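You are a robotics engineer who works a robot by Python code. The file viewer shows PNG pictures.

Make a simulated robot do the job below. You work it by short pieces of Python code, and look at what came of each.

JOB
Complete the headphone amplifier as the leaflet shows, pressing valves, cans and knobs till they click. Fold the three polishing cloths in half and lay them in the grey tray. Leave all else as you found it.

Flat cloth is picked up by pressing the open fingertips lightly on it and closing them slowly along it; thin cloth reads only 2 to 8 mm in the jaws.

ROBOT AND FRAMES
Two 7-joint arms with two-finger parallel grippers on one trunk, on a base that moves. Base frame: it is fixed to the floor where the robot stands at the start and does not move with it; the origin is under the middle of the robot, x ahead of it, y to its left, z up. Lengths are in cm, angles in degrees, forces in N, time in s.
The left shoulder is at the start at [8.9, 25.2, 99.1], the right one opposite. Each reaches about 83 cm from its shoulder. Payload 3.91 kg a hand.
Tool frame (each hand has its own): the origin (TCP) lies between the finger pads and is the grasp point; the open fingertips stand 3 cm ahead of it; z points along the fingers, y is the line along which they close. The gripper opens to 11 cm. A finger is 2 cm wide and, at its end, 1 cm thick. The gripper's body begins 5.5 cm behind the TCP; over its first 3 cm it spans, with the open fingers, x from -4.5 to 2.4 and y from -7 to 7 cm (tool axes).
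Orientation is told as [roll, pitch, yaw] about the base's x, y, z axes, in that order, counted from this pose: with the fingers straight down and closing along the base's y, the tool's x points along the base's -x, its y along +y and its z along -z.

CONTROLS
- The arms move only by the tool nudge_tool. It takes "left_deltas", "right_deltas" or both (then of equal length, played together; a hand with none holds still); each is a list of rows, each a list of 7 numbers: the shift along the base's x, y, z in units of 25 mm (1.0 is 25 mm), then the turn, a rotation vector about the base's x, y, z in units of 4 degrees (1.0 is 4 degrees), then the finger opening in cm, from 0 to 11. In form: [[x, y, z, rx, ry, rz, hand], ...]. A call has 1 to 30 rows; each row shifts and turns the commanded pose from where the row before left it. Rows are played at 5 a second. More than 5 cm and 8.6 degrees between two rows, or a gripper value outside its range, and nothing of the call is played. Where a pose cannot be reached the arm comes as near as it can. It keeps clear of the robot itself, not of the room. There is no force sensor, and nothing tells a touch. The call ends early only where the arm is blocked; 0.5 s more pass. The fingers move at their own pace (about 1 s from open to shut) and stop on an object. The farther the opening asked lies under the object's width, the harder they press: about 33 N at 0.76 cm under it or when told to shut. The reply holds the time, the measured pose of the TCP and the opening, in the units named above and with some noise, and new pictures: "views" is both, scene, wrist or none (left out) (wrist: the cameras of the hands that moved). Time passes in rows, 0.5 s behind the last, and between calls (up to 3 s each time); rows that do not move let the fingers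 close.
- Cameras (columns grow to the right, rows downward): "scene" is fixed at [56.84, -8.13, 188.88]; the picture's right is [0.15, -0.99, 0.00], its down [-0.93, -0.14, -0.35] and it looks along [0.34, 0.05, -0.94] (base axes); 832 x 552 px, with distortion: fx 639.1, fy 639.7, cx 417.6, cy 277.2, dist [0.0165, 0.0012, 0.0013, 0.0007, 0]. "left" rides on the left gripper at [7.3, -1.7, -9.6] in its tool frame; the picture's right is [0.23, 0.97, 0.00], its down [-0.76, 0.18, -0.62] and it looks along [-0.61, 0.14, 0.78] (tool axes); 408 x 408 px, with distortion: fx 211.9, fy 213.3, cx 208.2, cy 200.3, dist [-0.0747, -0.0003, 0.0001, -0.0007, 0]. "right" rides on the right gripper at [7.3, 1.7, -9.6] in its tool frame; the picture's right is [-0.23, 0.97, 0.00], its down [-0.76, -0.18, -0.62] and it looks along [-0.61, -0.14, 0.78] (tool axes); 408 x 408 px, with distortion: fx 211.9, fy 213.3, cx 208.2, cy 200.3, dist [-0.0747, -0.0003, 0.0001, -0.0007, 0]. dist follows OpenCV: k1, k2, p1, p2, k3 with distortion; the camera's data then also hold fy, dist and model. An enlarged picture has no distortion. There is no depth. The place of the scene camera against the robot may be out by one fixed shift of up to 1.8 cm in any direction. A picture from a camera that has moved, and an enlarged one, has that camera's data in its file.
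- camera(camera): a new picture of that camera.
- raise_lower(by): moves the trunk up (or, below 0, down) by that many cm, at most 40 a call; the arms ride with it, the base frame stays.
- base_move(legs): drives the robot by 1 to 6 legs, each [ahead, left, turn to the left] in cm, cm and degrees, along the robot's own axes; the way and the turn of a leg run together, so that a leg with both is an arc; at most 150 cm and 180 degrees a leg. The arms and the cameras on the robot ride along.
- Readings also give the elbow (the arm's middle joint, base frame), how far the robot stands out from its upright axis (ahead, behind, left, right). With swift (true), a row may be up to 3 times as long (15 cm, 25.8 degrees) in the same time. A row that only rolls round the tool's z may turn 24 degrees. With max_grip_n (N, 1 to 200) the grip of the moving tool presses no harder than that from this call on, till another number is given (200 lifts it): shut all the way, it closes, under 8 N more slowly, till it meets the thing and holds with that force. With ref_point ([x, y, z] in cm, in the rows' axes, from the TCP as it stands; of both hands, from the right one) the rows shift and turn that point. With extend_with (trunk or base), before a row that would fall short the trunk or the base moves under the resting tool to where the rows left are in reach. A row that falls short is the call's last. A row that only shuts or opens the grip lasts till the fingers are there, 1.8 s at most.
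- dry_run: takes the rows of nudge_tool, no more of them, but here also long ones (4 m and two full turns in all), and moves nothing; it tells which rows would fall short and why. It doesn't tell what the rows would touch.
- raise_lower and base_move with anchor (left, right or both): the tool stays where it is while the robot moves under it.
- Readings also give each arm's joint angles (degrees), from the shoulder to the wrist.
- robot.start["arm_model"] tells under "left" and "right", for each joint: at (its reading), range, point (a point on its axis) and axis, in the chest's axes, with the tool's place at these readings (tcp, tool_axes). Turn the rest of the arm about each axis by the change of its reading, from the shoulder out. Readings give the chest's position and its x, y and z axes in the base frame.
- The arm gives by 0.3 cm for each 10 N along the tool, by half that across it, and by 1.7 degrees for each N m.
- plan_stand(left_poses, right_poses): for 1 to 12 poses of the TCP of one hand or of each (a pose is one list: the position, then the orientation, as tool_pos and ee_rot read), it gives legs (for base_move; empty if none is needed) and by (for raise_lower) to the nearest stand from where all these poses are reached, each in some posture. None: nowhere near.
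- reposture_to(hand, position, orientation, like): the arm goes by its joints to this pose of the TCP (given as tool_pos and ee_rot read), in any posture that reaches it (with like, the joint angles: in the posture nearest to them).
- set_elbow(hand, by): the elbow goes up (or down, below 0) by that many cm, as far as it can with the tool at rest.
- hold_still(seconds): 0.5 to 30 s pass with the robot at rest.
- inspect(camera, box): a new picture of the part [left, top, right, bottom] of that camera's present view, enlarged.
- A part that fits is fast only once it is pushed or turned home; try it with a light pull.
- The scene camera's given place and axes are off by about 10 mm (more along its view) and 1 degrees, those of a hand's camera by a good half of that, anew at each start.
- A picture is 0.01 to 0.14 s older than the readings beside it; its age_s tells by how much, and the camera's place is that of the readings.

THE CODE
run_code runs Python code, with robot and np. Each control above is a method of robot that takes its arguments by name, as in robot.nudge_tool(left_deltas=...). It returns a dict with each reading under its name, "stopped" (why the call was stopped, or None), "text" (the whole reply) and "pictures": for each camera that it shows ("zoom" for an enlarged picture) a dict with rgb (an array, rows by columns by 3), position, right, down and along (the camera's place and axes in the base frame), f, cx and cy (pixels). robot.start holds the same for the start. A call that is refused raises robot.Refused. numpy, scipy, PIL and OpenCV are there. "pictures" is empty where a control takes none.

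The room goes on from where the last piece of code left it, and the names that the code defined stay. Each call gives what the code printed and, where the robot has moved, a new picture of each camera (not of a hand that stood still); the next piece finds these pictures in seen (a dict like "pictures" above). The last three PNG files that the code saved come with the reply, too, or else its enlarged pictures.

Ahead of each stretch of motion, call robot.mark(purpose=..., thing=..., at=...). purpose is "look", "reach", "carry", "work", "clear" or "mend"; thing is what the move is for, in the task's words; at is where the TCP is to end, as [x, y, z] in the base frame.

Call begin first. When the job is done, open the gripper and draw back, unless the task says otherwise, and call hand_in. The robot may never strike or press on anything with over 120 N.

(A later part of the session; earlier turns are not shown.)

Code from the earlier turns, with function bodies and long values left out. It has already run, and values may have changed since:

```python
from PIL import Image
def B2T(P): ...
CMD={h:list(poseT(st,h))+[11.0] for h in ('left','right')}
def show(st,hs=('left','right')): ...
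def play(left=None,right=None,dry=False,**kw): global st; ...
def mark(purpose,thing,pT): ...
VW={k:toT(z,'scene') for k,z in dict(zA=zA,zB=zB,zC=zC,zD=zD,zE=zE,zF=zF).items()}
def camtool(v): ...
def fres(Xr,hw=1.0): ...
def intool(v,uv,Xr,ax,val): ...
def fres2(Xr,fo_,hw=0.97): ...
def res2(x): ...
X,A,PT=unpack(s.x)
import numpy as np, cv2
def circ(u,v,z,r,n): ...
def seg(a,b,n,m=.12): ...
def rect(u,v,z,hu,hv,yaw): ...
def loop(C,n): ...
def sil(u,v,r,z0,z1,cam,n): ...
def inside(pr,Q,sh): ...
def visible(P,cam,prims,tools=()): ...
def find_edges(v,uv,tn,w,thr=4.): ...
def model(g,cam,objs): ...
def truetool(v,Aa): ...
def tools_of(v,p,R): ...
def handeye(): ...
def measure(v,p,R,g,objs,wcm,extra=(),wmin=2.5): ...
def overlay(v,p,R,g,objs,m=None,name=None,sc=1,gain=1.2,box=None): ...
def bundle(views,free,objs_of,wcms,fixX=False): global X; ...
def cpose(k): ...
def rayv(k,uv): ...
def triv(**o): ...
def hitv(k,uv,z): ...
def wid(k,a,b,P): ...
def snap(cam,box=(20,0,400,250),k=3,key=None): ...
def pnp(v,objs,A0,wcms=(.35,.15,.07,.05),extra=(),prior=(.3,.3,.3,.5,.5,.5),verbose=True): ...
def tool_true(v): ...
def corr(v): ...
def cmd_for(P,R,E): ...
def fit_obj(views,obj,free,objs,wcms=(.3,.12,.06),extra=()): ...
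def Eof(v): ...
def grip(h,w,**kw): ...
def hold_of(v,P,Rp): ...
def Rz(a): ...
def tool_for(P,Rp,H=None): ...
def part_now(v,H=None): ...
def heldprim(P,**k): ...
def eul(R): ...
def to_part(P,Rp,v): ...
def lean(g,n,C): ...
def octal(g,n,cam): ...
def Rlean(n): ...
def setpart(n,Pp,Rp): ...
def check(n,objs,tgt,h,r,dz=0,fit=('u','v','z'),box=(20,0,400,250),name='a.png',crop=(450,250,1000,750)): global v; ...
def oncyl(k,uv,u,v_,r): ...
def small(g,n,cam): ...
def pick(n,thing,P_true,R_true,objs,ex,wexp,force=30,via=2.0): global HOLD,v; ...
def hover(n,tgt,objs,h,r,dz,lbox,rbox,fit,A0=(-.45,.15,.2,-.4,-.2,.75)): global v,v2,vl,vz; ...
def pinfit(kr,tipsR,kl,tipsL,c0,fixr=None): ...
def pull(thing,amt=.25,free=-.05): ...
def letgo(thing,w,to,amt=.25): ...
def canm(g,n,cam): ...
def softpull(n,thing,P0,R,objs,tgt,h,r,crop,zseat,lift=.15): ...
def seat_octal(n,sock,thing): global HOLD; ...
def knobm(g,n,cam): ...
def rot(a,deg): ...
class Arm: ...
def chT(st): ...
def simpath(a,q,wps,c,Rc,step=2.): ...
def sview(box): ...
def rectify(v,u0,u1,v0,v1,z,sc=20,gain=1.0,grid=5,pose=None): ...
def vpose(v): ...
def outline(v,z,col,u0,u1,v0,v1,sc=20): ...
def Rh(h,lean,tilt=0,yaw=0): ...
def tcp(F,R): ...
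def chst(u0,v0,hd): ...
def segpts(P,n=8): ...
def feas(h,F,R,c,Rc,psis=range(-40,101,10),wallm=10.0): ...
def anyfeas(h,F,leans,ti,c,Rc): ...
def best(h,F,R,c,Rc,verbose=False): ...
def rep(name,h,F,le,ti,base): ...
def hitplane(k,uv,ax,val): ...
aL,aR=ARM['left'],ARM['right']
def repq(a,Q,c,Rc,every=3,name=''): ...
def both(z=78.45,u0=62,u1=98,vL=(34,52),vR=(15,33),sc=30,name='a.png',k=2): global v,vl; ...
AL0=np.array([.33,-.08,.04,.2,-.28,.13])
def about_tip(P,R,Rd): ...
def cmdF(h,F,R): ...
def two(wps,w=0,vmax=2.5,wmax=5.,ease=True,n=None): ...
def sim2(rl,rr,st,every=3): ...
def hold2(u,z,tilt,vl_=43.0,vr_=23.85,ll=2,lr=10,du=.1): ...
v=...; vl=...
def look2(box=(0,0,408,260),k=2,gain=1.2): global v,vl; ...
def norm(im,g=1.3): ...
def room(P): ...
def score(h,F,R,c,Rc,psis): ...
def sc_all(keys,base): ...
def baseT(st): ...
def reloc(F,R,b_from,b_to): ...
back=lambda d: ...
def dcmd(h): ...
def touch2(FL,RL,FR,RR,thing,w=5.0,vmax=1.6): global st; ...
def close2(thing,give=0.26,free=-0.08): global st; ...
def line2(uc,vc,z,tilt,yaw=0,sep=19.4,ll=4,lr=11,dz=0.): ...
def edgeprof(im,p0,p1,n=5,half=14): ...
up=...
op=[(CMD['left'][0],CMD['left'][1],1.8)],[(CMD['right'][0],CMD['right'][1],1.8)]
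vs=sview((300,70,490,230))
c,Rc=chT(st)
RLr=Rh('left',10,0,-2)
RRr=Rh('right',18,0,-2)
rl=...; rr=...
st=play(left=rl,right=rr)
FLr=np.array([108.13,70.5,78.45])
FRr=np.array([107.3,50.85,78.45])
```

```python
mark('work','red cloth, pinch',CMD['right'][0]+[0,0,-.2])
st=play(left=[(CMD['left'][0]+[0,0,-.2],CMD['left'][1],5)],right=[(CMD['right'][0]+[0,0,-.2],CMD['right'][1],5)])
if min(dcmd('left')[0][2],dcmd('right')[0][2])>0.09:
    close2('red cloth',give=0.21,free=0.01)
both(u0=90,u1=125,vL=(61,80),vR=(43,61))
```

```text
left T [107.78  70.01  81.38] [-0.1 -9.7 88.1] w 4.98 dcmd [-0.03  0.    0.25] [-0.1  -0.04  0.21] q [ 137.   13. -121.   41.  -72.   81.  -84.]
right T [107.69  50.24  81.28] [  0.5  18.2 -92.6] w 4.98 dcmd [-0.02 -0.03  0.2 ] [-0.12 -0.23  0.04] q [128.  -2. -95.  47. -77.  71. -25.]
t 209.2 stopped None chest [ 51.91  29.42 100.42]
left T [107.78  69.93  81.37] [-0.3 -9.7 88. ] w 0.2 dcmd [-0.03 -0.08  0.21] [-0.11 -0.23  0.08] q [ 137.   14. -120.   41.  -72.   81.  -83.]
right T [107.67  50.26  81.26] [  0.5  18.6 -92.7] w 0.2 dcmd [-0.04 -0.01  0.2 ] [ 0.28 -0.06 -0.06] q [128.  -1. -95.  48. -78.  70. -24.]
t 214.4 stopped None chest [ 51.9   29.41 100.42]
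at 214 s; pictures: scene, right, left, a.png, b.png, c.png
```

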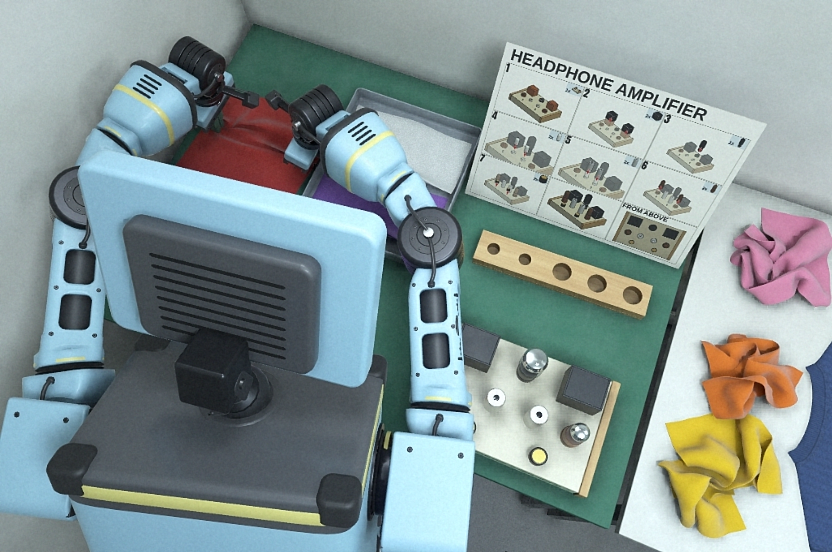

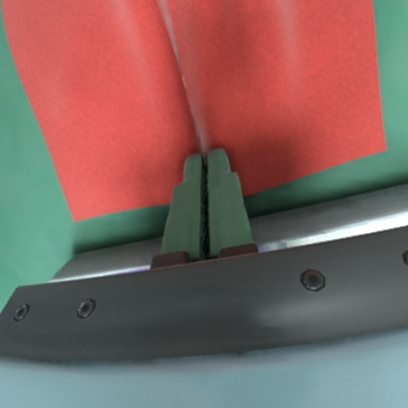

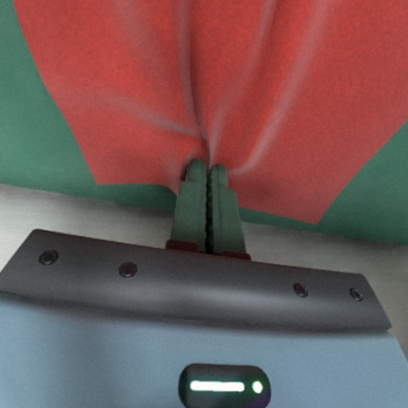

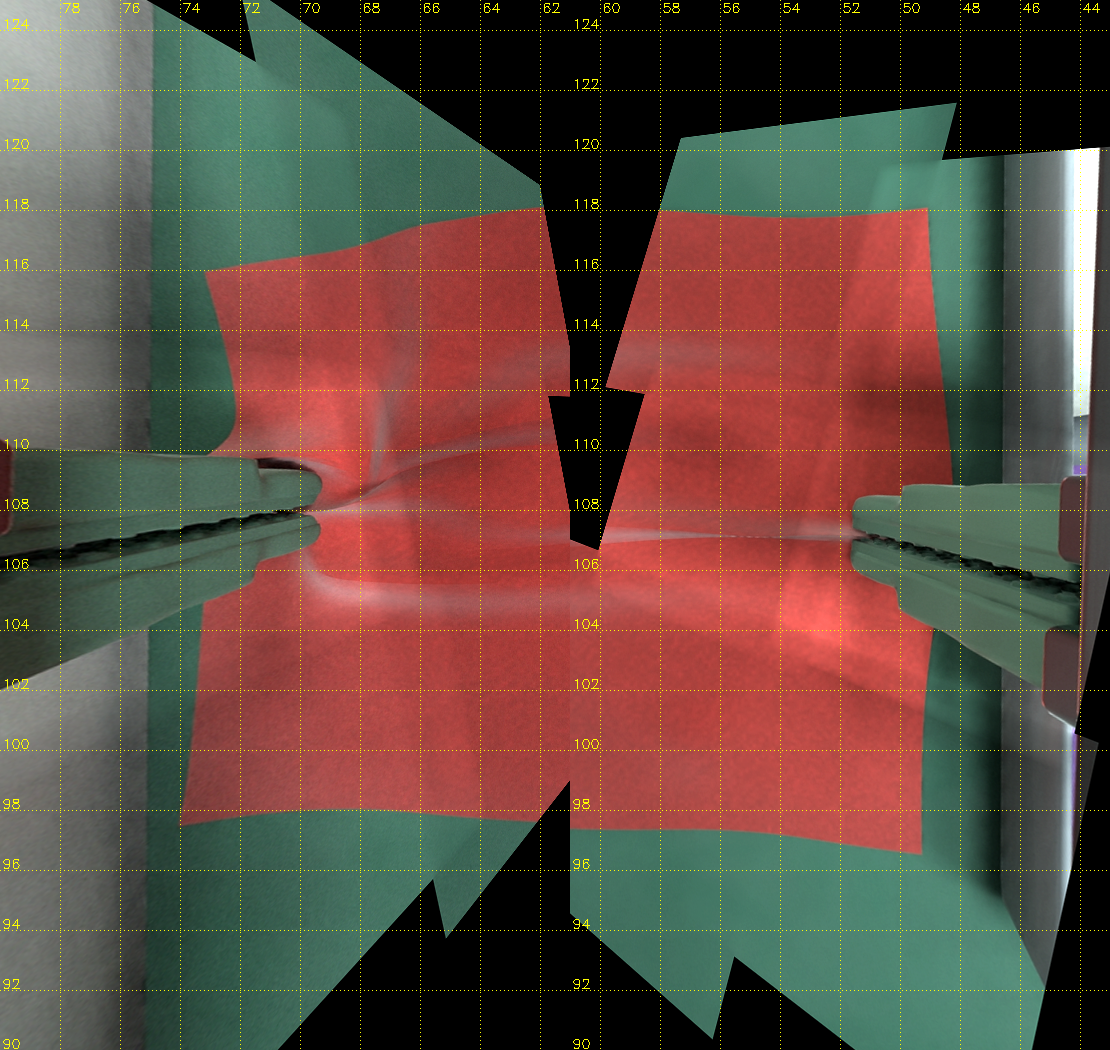

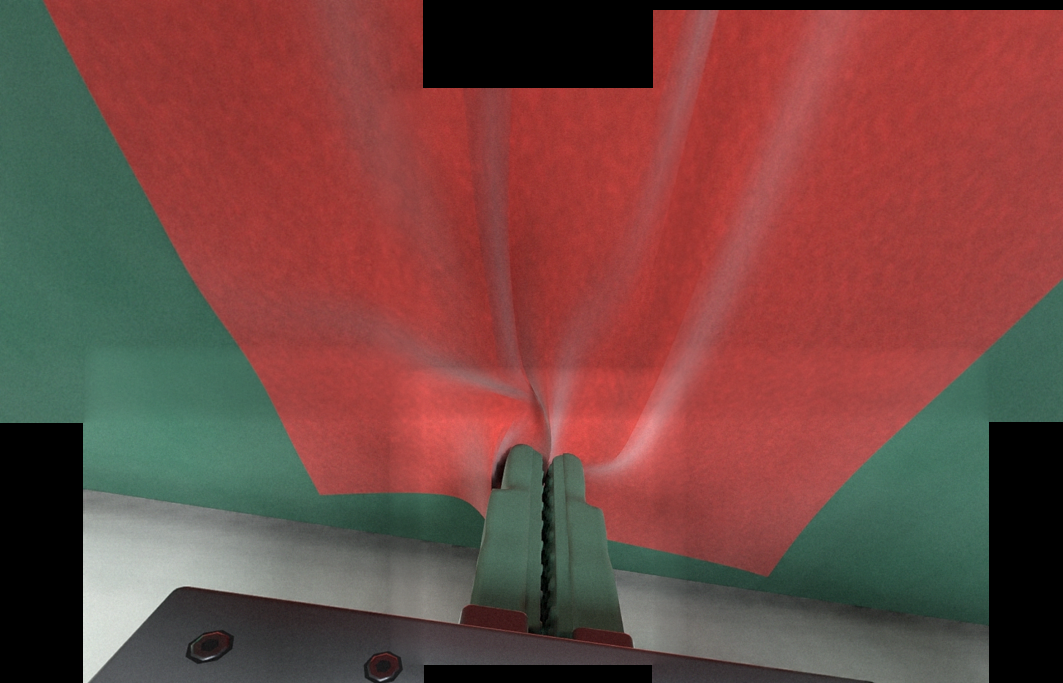

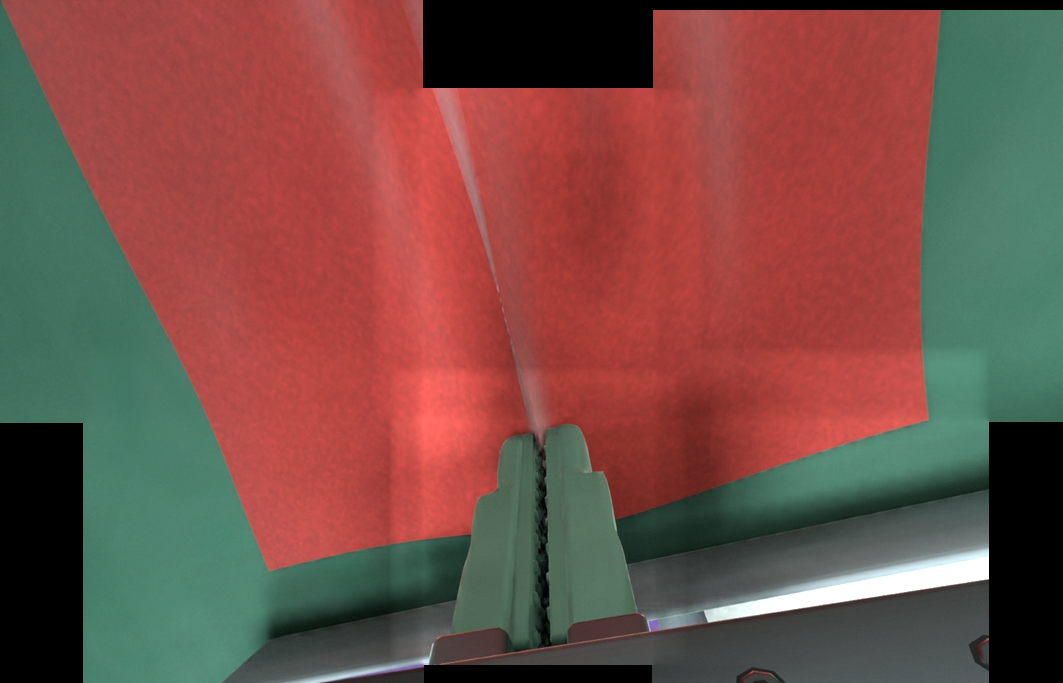

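```python
a=snap('left',box=(150,110,270,230),k=6); Image.fromarray(norm(a['rgb'],1.5)).save('a.png')
vs=sview((170,70,310,163)); Image.fromarray(norm(vs['rgb'],2.2)).save('b.png')
```

```text
at 214 s; pictures: a.png, b.png
```

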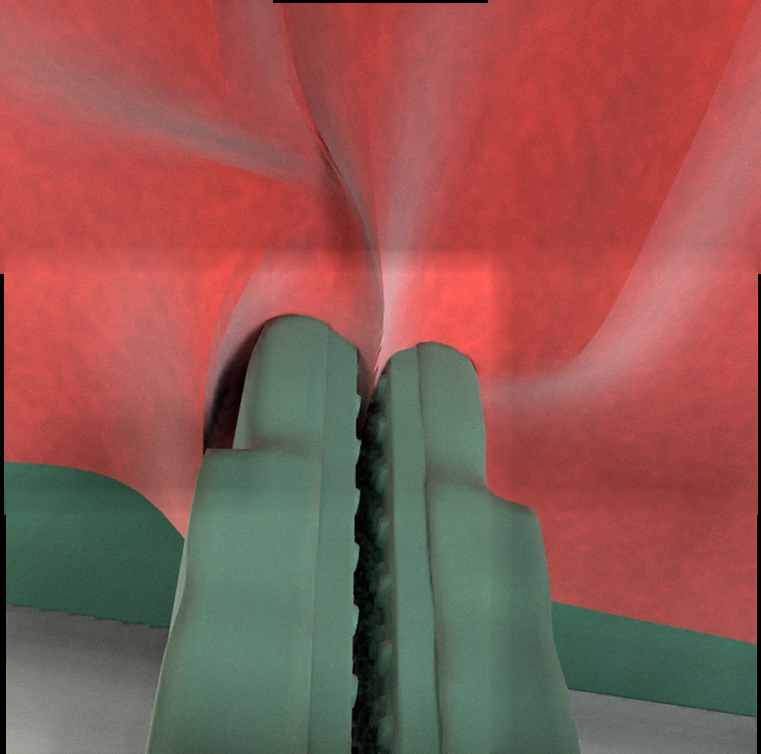

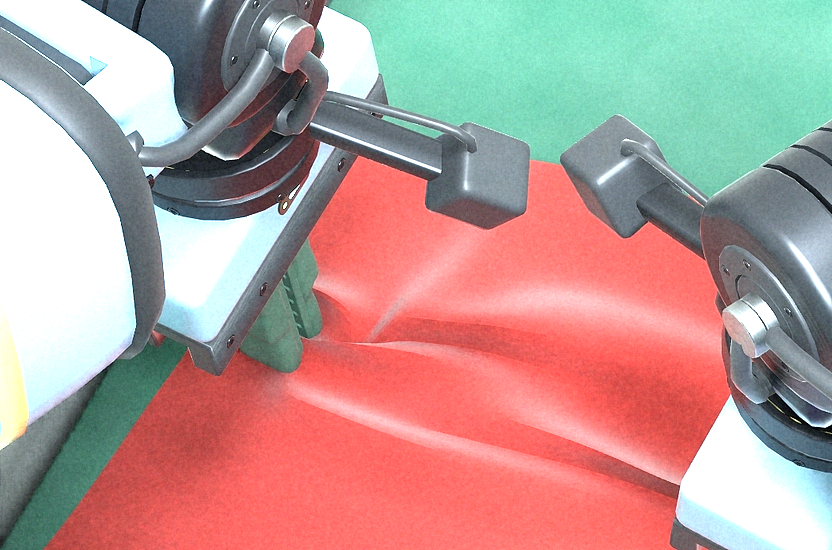

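```python
kw=dict(vl_=43.15,vr_=23.25,ll=3,lr=10,du=.2)
wps=[line2(107.7,60.7,82.5,.5,-2.4,19.65,10.5,18.5),line2(107.8,60.4,89,3.5,-2,19.6,12,19),line2(108.2,58.8,94.4,9,-1,19.55,12,19),line2(110,50,95.6,20,0,19.55,9,16),line2(113,40,95.3,34,0,19.6,5,12),hold2(115.2,93.3,42,**kw)]
rl,rr=two(wps,vmax=2.4); print(len(rl)); sim2(rl,rr,st)
c,Rc=chT(st)
Q=simpath(aL,np.array(st['left_joint angles']),[(r[0],r[1]) for r in rl],c,Rc,step=3); repq(aL,Q,c,Rc,every=3)
d=play(left=rl,right=rr,dry=True)
```

```text
19
left min margin 13 J4 min 41 room [10.1 22.8 41.5] elbow v max 68.4 end q [ 155    2 -118   70  -90   52  -31] psi 38
right min margin 18 J4 min 47 room [34.2 20.9  9. ] elbow v max 18.0 end q [ 151   44 -106  104 -111   67  -12] psi 13
 left
  tcp [108.  70.  82.] q [ 138   13 -120   41  -71   82  -84] m 27 psi 30 el [ 77.  68. 104.] room [10.8 22.8 53.6]
  tcp [108.  70.  89.] q [ 144   14 -120   43  -71   86  -83] m 26 psi 29 el [ 76.  68. 108.] room [10.6 24.9 53.8]
  tcp [108.  68.  97.] q [ 152   15 -118   47  -71   87  -79] m 18 psi 29 el [ 74.  68. 112.] room [10.6 26.7 53.8]
  tcp [108.  62.  98.] q [ 155   16 -117   59  -72   79  -66] m 15 psi 29 el [ 73.  68. 114.] room [10.5 27.6 53.8]
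  tcp [110.  55.  98.] q [ 157   13 -116   67  -76   69  -53] m 13 psi 31 el [ 74.  66. 115.] room [12.1 28.  53. ]
  tcp [111.  48.  97.] q [ 157    8 -116   70  -83   59  -41] m 13 psi 34 el [ 75.  64. 115.] room [14.8 28.  46.9]
  tcp [113.  43.  95.] q [ 155    2 -118   70  -90   52  -31] m 15 psi 38 el [ 76.  60. 114.] room [18.  27.6 41.5]
every row is in reach
at 214 s; pictures: scene
```

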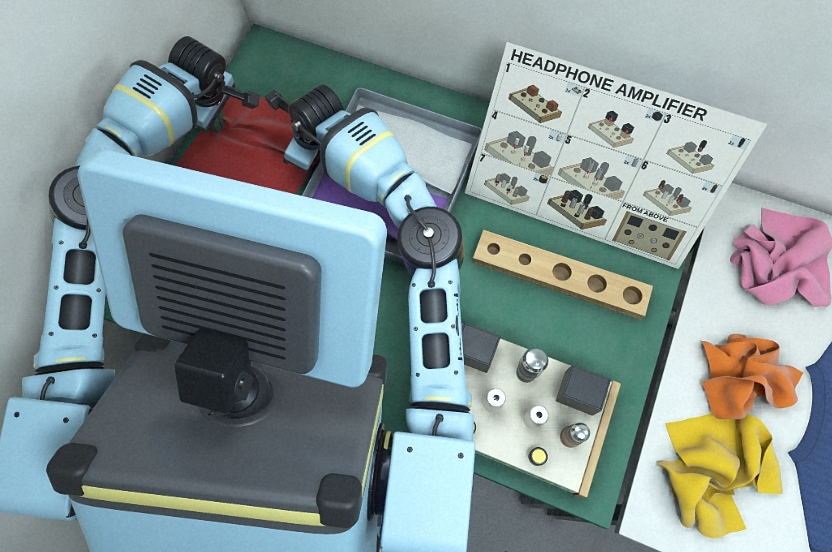

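```python
wps=[line2(107.7,60.7,82.5,.3,-2.4,19.65,10.5,18.5),line2(107.9,60.4,89,2.5,-2,19.6,12,19),line2(108.8,58.8,94.4,7.5,-1,19.55,12,19),line2(111.5,50,95.6,17,0,19.55,9,16),line2(114,40,95.3,31,0,19.6,5,12),hold2(115.2,93.3,40,**kw)]
rl,rr=two(wps,vmax=2.4); print(len(rl)); sim2(rl,rr,st)
d=play(left=rl,right=rr,dry=True)
if d['text'].startswith('every'):
    mark('carry','red cloth',rr[-1][0])
    st=play(left=rl,right=rr); print(B2T(np.array(st['left_elbow'])))
    look2()
    vs=sview((290,70,490,230)); Image.fromarray(norm(vs['rgb'],1.5)).save('a.png')
```

```text
19
left min margin 15 J4 min 40 room [10.8 22.8 42. ] elbow v max 67.7 end q [ 155    1 -118   68  -86   53  -34] psi 38
right min margin 19 J4 min 47 room [34.2 20.9  9. ] elbow v max 18.0 end q [ 151   44 -105  102 -109   68  -14] psi 12
every row is in reach
left T [113.11  42.92  95.48] [-40.1  -2.   91.5] w 0.2 dcmd [-0.07 -0.1  -0.04] [-0.1  -0.02 -0.3 ] q [ 154.    2. -116.   68.  -88.   54.  -34.]
right T [113.59  23.11  95.49] [ 40.5   8.1 -84.2] w 0.2 dcmd [ 0.04  0.03 -0.03] [0.16 0.23 0.13] q [ 153.   43. -108.  102. -107.   66.  -14.]
t 218.7 stopped None chest [ 51.99  29.43 100.28]
[ 76.33  60.44 113.69]
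at 219 s; pictures: scene, right, left, b.png, c.png, a.png
```

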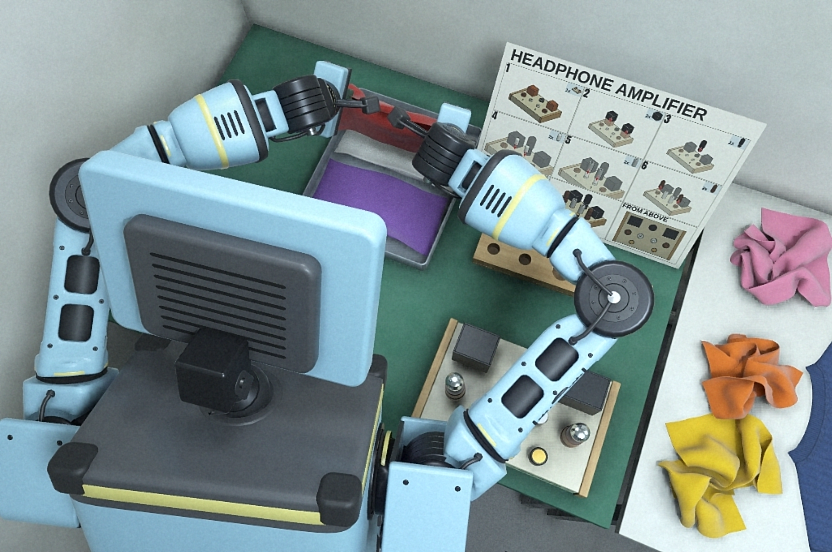

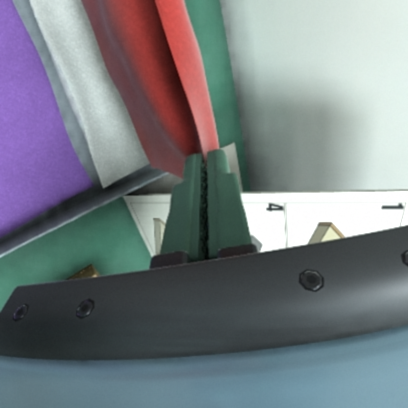

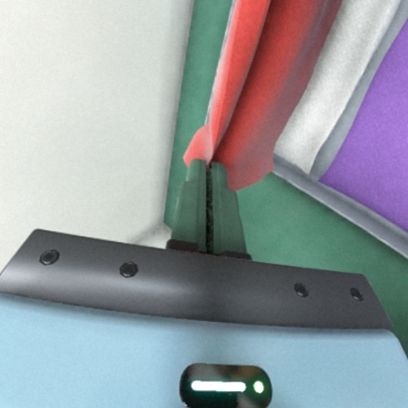

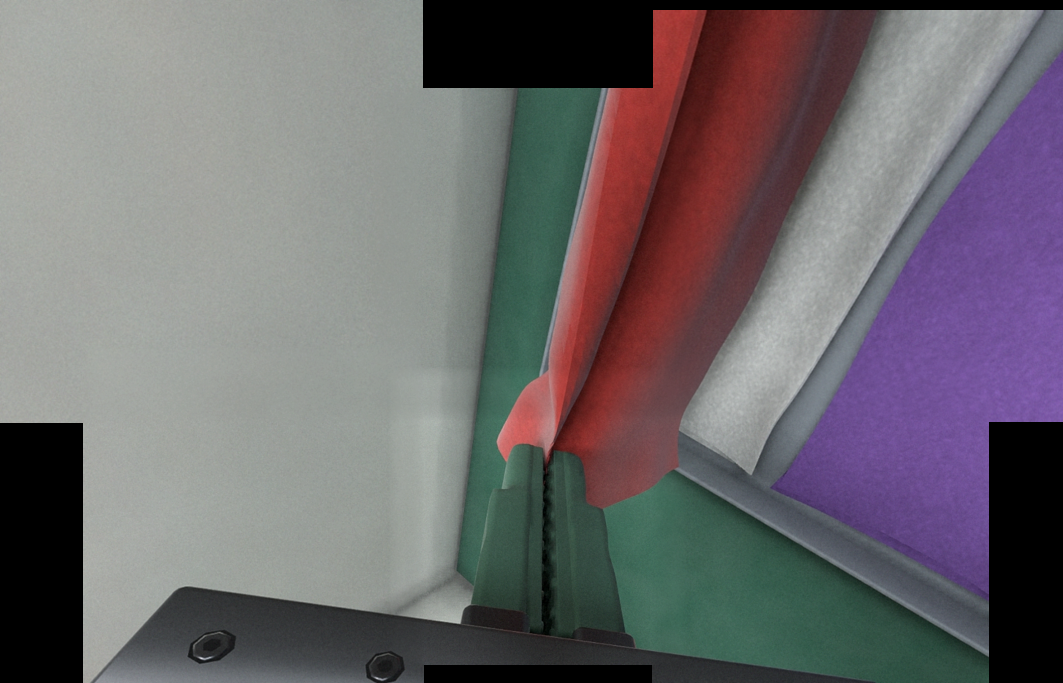

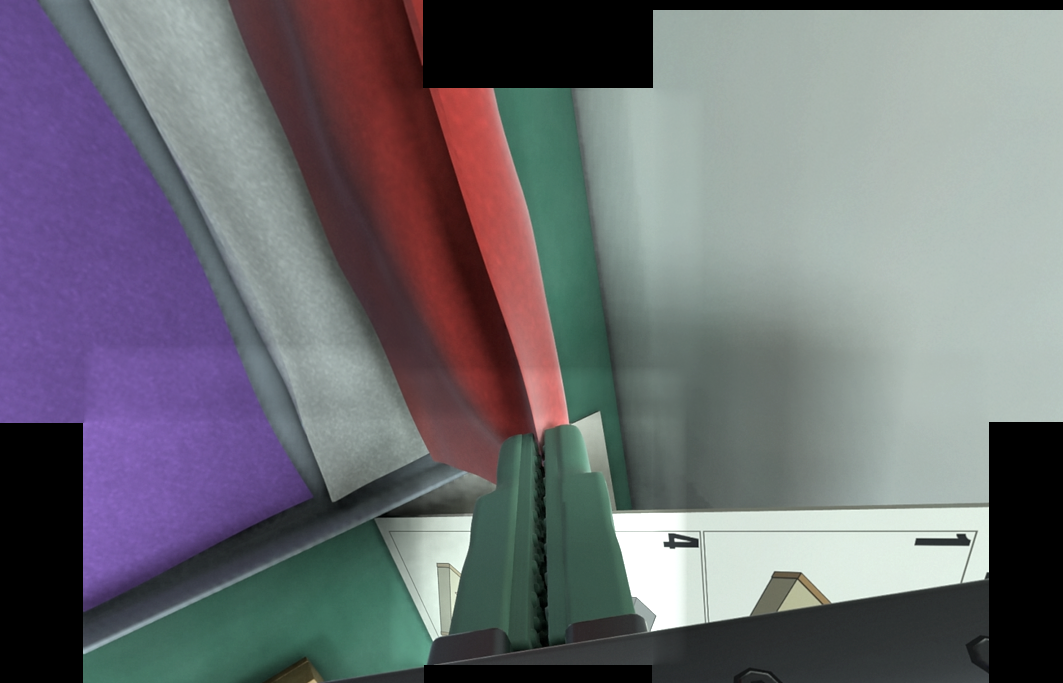

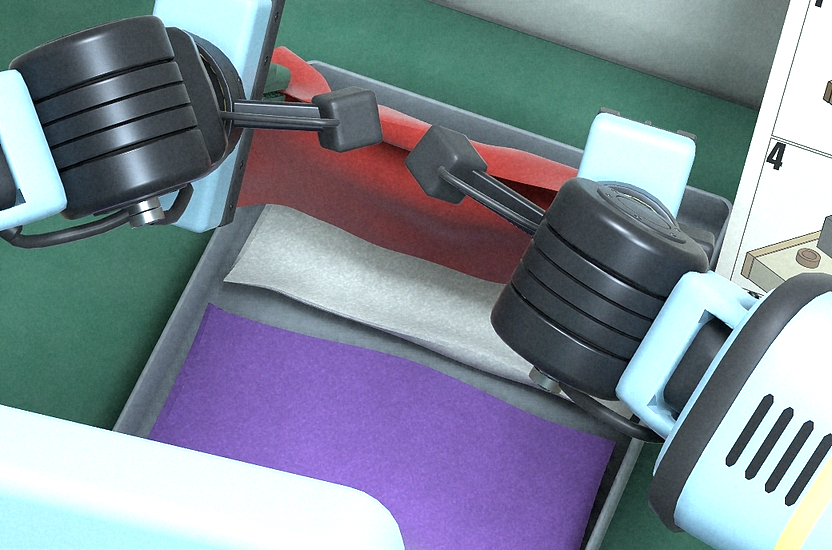

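```python
for z in (82.5,83,83.5): print(z,'L',np.round(hitv(vl['key'],(677,468),z),2),'R',np.round(hitv(v['key'],(431,458),z),2))
for k_,vv,p0,p1 in ((vl['key'],vl,(700,484),(980,650)),(v['key'],v,(455,480),(100,644))):
    print(k_,[np.round(hitv(k_,uv,81.5)[:2],2).tolist() for uv in edgeprof(vv['rgb'],p0,p1)])
VW['sR']=vs; vs['key']='sR'
print('bottom edge pts',triv(**{'sR':(268,204),vl['key']:(680,425)}))
for h,vv in (('left',vl),('right',v)):
    p,R=tool_true(vv); print(h,'tip',p+3*R[:,2])
a=snap('left',box=(160,100,290,220),k=6); Image.fromarray(norm(a['rgb'],1.4)).save('a.png')
vs3=sview((325,70,425,136)); Image.fromarray(norm(vs3['rgb'],1.6)).save('b.png')
```

```text
82.5 L [113.9   45.97  82.5 ] R [115.27  21.53  82.5 ]
83 L [113.78  45.71  83.  ] R [115.1   21.67  83.  ]
83.5 L [113.66  45.45  83.5 ] R [114.93  21.81  83.5 ]
l181 [[112.59, 46.65], [108.44, 46.69], [104.79, 46.71], [101.57, 46.73], [98.7, 46.74]]
r180 [[116.47, 19.63], [111.14, 19.57], [106.77, 19.54], [103.13, 19.55], [100.05, 19.54]]
bottom edge pts (array([115.29,  44.63,  80.89]), array([0.15, 0.15]))
left tip [115.29  43.12  93.34]
right tip [114.86  23.18  93.5 ]
at 219 s; pictures: a.png, b.png
```

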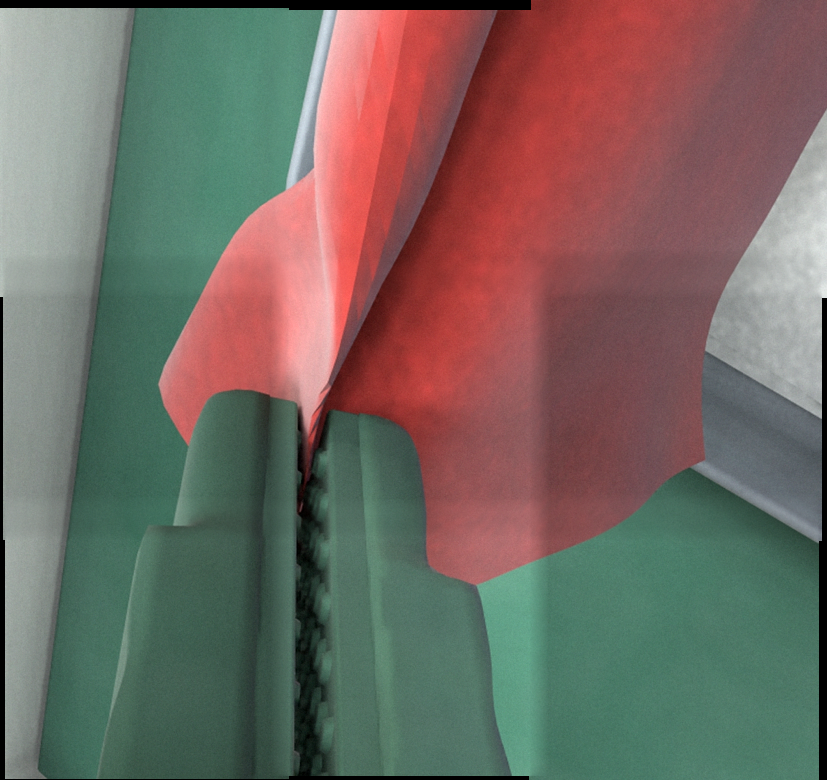

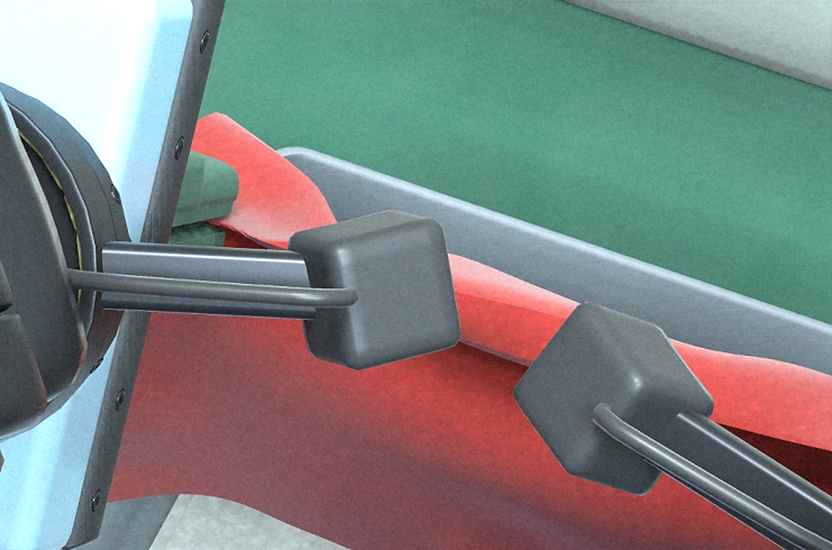

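```python
kw=dict(vl_=43.05,vr_=23.1,ll=3,lr=10,du=.1)
wps=[hold2(115.6,91.2,42,**kw),hold2(115.3,89.9,42,**kw),hold2(113.8,88.9,42,**kw),hold2(112.2,88.0,41,**kw),hold2(109.6,85.6,39,**kw),hold2(106.8,82.8,36,**kw),hold2(105.1,80.95,34,**kw)]
rl,rr=two(wps,vmax=1.1); print(len(rl)); sim2(rl,rr,st)
d=play(left=rl,right=rr,dry=True)
if d['text'].startswith('every'):
    mark('work','red cloth, lay in tray',rr[-1][0])
    st=play(left=rl,right=rr); print(B2T(np.array(st['left_elbow'])))
    look2()
    vs=sview((300,70,490,230)); Image.fromarray(rectify(vs,100,128,17,50,79.3,sc=32,gain=1.5,grid=0)).save('a.png')
```

```text
17
left min margin 15 J4 min 68 room [15.  20.8 34.8] elbow v max 63.5 end q [ 154    7 -125   96 -102   50   -8] psi 41
right min margin 17 J4 min 102 room [58.7 20.5 10. ] elbow v max -8.2 end q [ 145   47 -113  123 -120   67    7] psi 15
every row is in reach
left T [103.17  42.88  83.32] [-34.1  -2.2  91.6] w 0.2 dcmd [-0.05 -0.04 -0.04] [-0.08 -0.02  0.05] q [ 149.   10. -118.   96. -106.   56.  -10.]
right T [103.72  23.01  83.31] [ 34.9   8.5 -85.1] w 0.2 dcmd [-0.08  0.08 -0.04] [-0.03 -0.21 -0.  ] q [ 145.   47. -112.  123. -121.   68.    8.]
t 222.8 stopped None chest [ 51.97  29.44 100.36]
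[ 76.16  65.43 110.61]
at 223 s; pictures: scene, right, left, b.png, c.png, a.png
```

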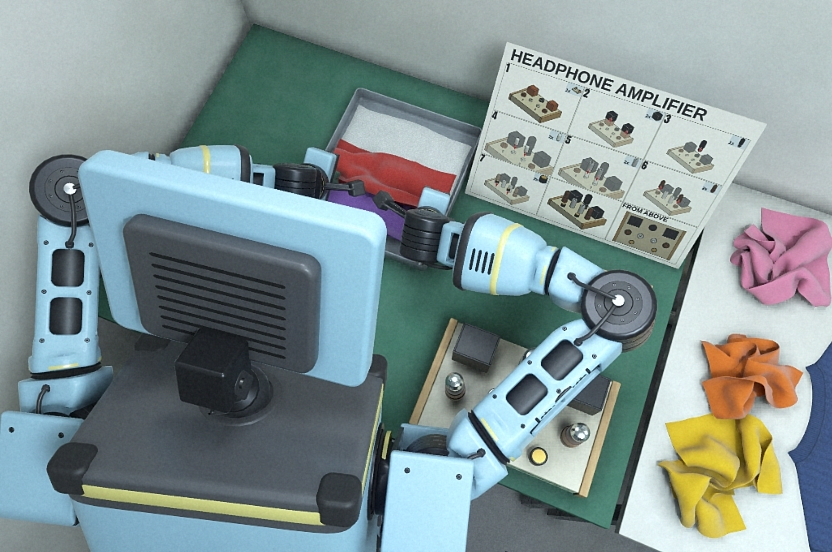

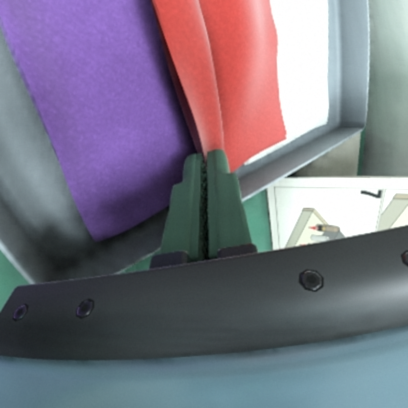

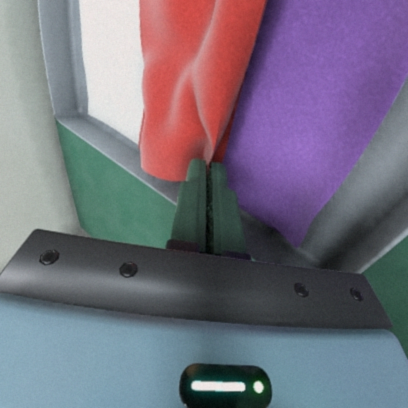

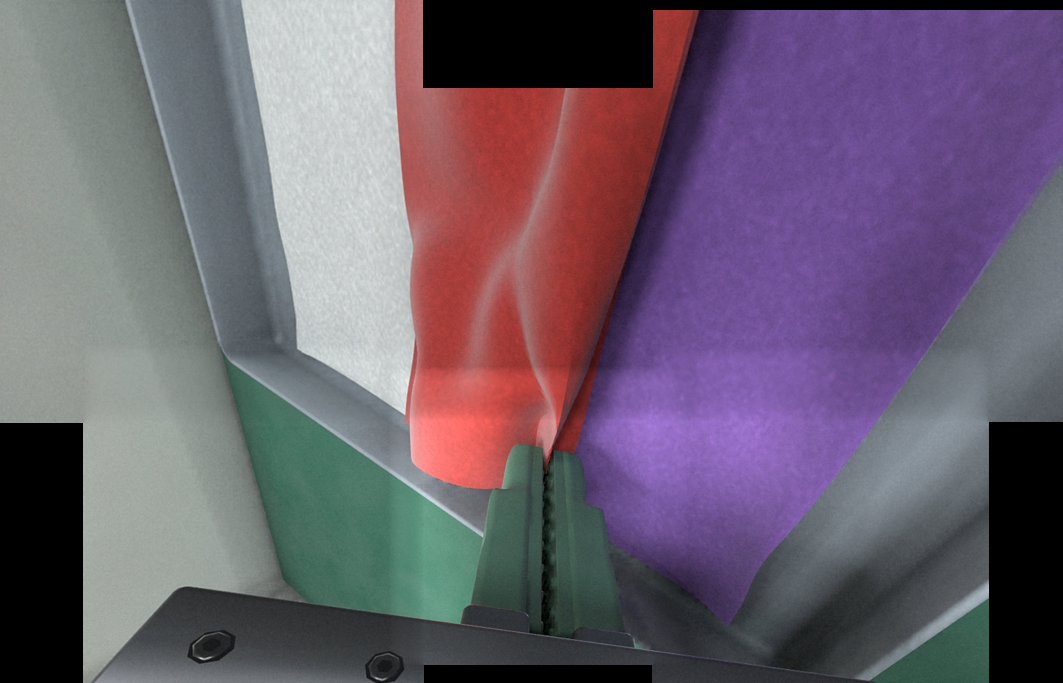

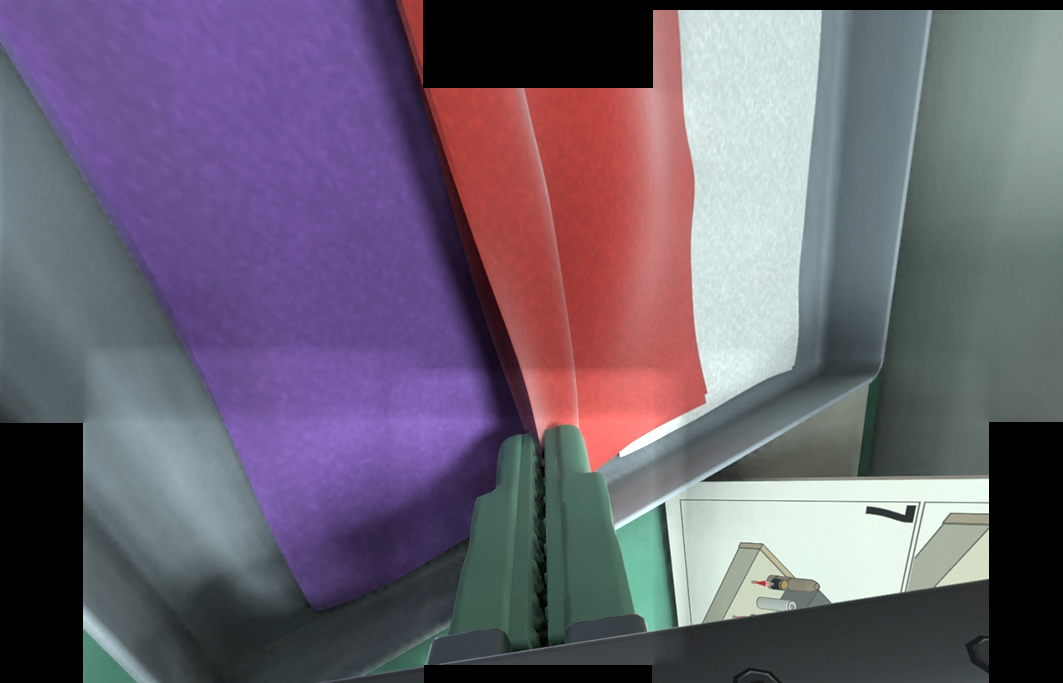

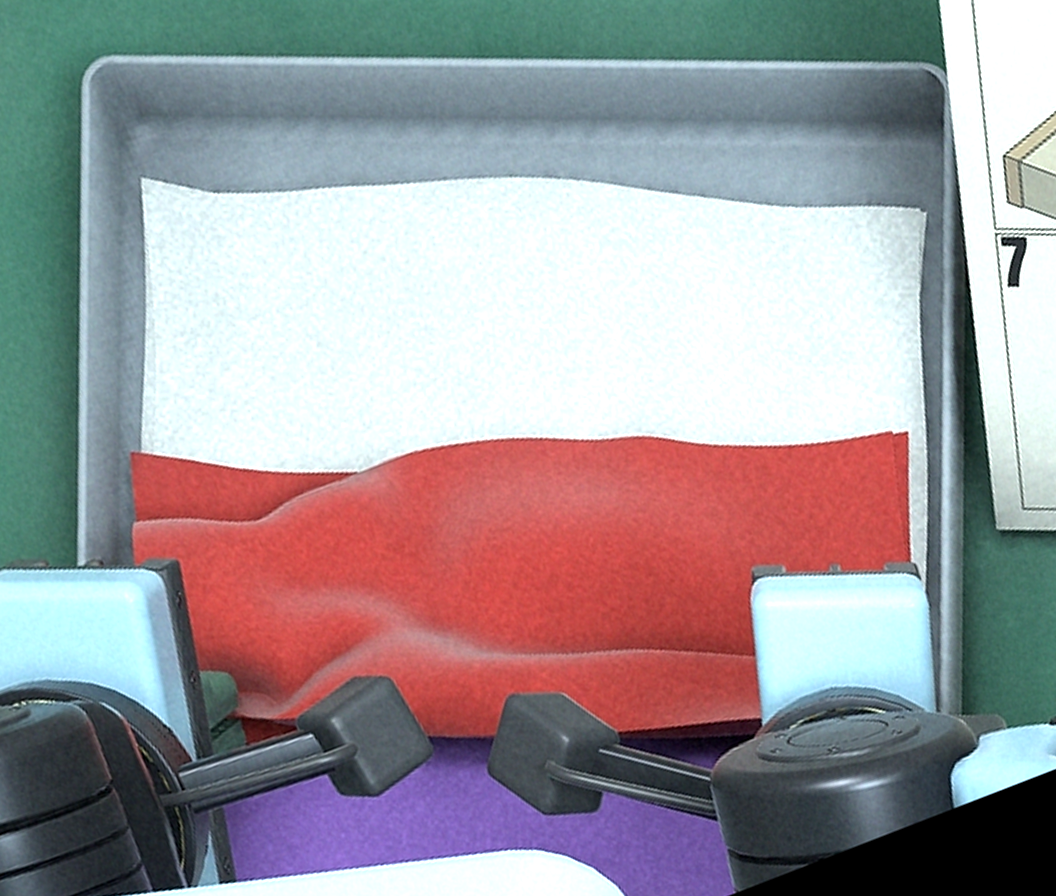

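```python
a=snap('left',box=(125,110,235,200),k=7); A[a['key']]=AL0.copy(); Image.fromarray(norm(a['rgb'],1.25)).save('a.png')
vs3=sview((322,128,402,181)); VW['sR']=vs3; vs3['key']='sR'; Image.fromarray(norm(vs3['rgb'],1.7)).save('b.png')
print(a['key'],a['rgb'].shape)
```

```text
l185 (675, 876, 3)
at 223 s; pictures: a.png, b.png
```

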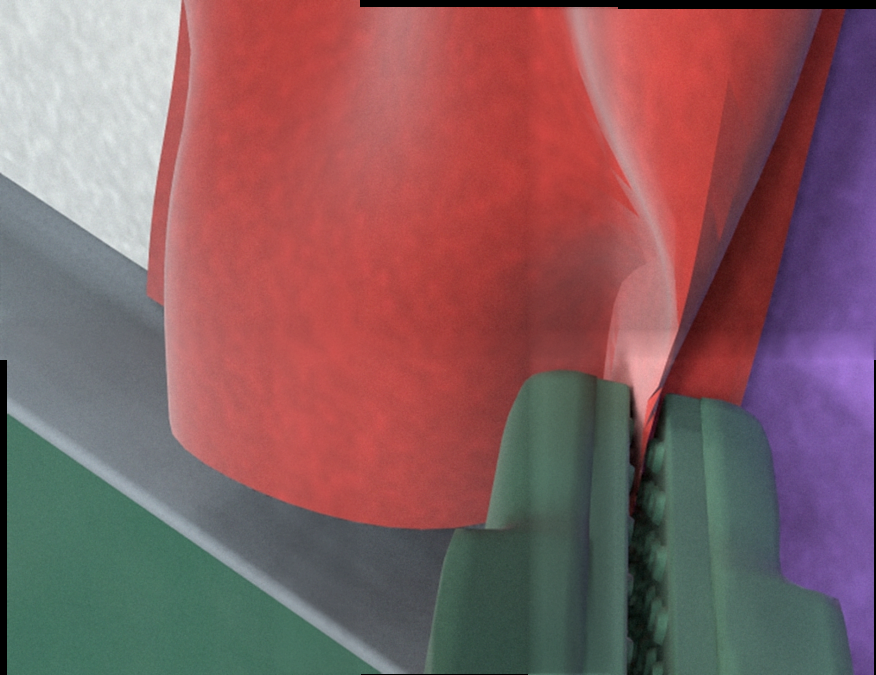

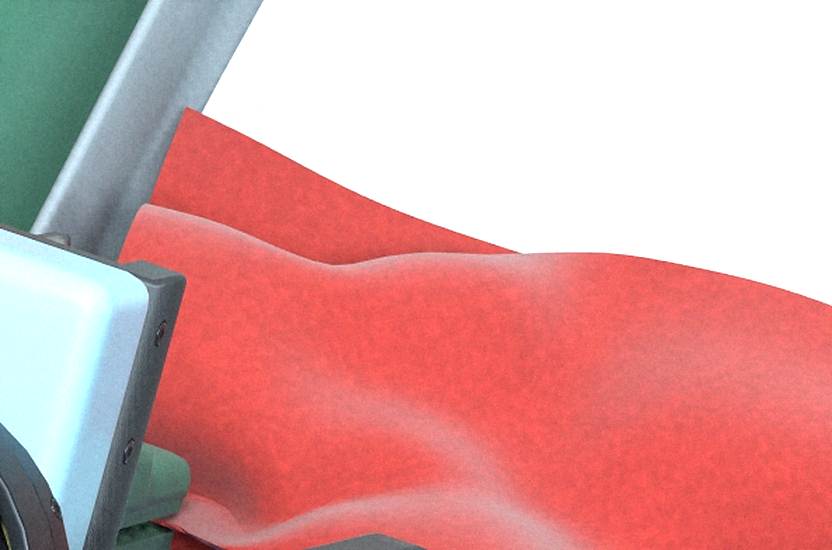

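```python
ka=a['key']
print('arch horizon',triv(**{'sR':(146,205),ka:(175,437)}))
print('bottom corner',triv(**{'sR':(186,107),ka:(148,296)}))
for uv in [(175,437),(250,490),(330,518),(420,528),(485,523)]: print(uv,np.round(hitplane(ka,uv,1,45.3),2))
p,R=tool_true(a); print('tip',p+3*R[:,2])
```

```text
arch horizon (array([110.19,  44.81,  81.97]), array([0.11, 0.11]))
bottom corner (array([114.1 ,  46.09,  78.78]), array([0.01, 0.01]))
(175, 437) [110.54  45.3   81.55]
(250, 490) [109.3  45.3  81.6]
(330, 518) [108.38  45.3   81.27]
(420, 528) [107.62  45.3   80.61]
(485, 523) [107.2   45.3   79.94]
tip [105.11  43.08  80.91]
at 223 s; pictures: none, as the robot has not moved
```

```python
kw=dict(vl_=43.05,vr_=23.2,ll=3,lr=10,du=.1)
wps=[hold2(107,83.3,32,**kw),hold2(110.2,87,26,**kw),hold2(111,90.5,20,**kw),hold2(108.5,92.8,14,**kw),hold2(102,93,6,**kw),hold2(97.6,92.6,1,**kw)]
rl,rr=two(wps,vmax=1.8); print(len(rl)); sim2(rl,rr,st)
d=play(left=rl,right=rr,dry=True)
if d['text'].startswith('every'):
    mark('mend','red cloth',rr[-1][0])
    st=play(left=rl,right=rr); print(B2T(np.array(st['left_elbow'])))
    look2()
    vs=sview((300,70,490,230)); Image.fromarray(norm(vs['rgb'],1.3)).save('a.png')
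```

```text
16
left min margin 16 J4 min 56 room [13.2 21.6 35.2] elbow v max 65.3 end q [ 154    8 -103   77  -64   90  -40] psi 24
right min margin 15 J4 min 94 room [58.7 20.9 10.2] elbow v max -7.2 end q [ 155   46 -101  108  -67   84  -13] psi 9
every row is in reach
left T [97.31 42.91 95.64] [-1.3 -2.8 89.7] w 0.2 dcmd [-0.03 -0.02  0.11] [-0.   -0.25 -0.24] q [ 154.    8. -103.   77.  -64.   90.  -40.]
right T [97.81 23.11 95.57] [  1.4  10.3 -90.6] w 0.2 dcmd [-0.09  0.09  0.06] [-0.   -0.13 -0.04] q [151.  46. -96. 108. -69.  86. -12.]
t 226.5 stopped None chest [ 51.97  29.45 100.36]
[ 75.18  63.96 113.99]
at 228 s; pictures: scene, right, left, b.png, c.png, a.png
```

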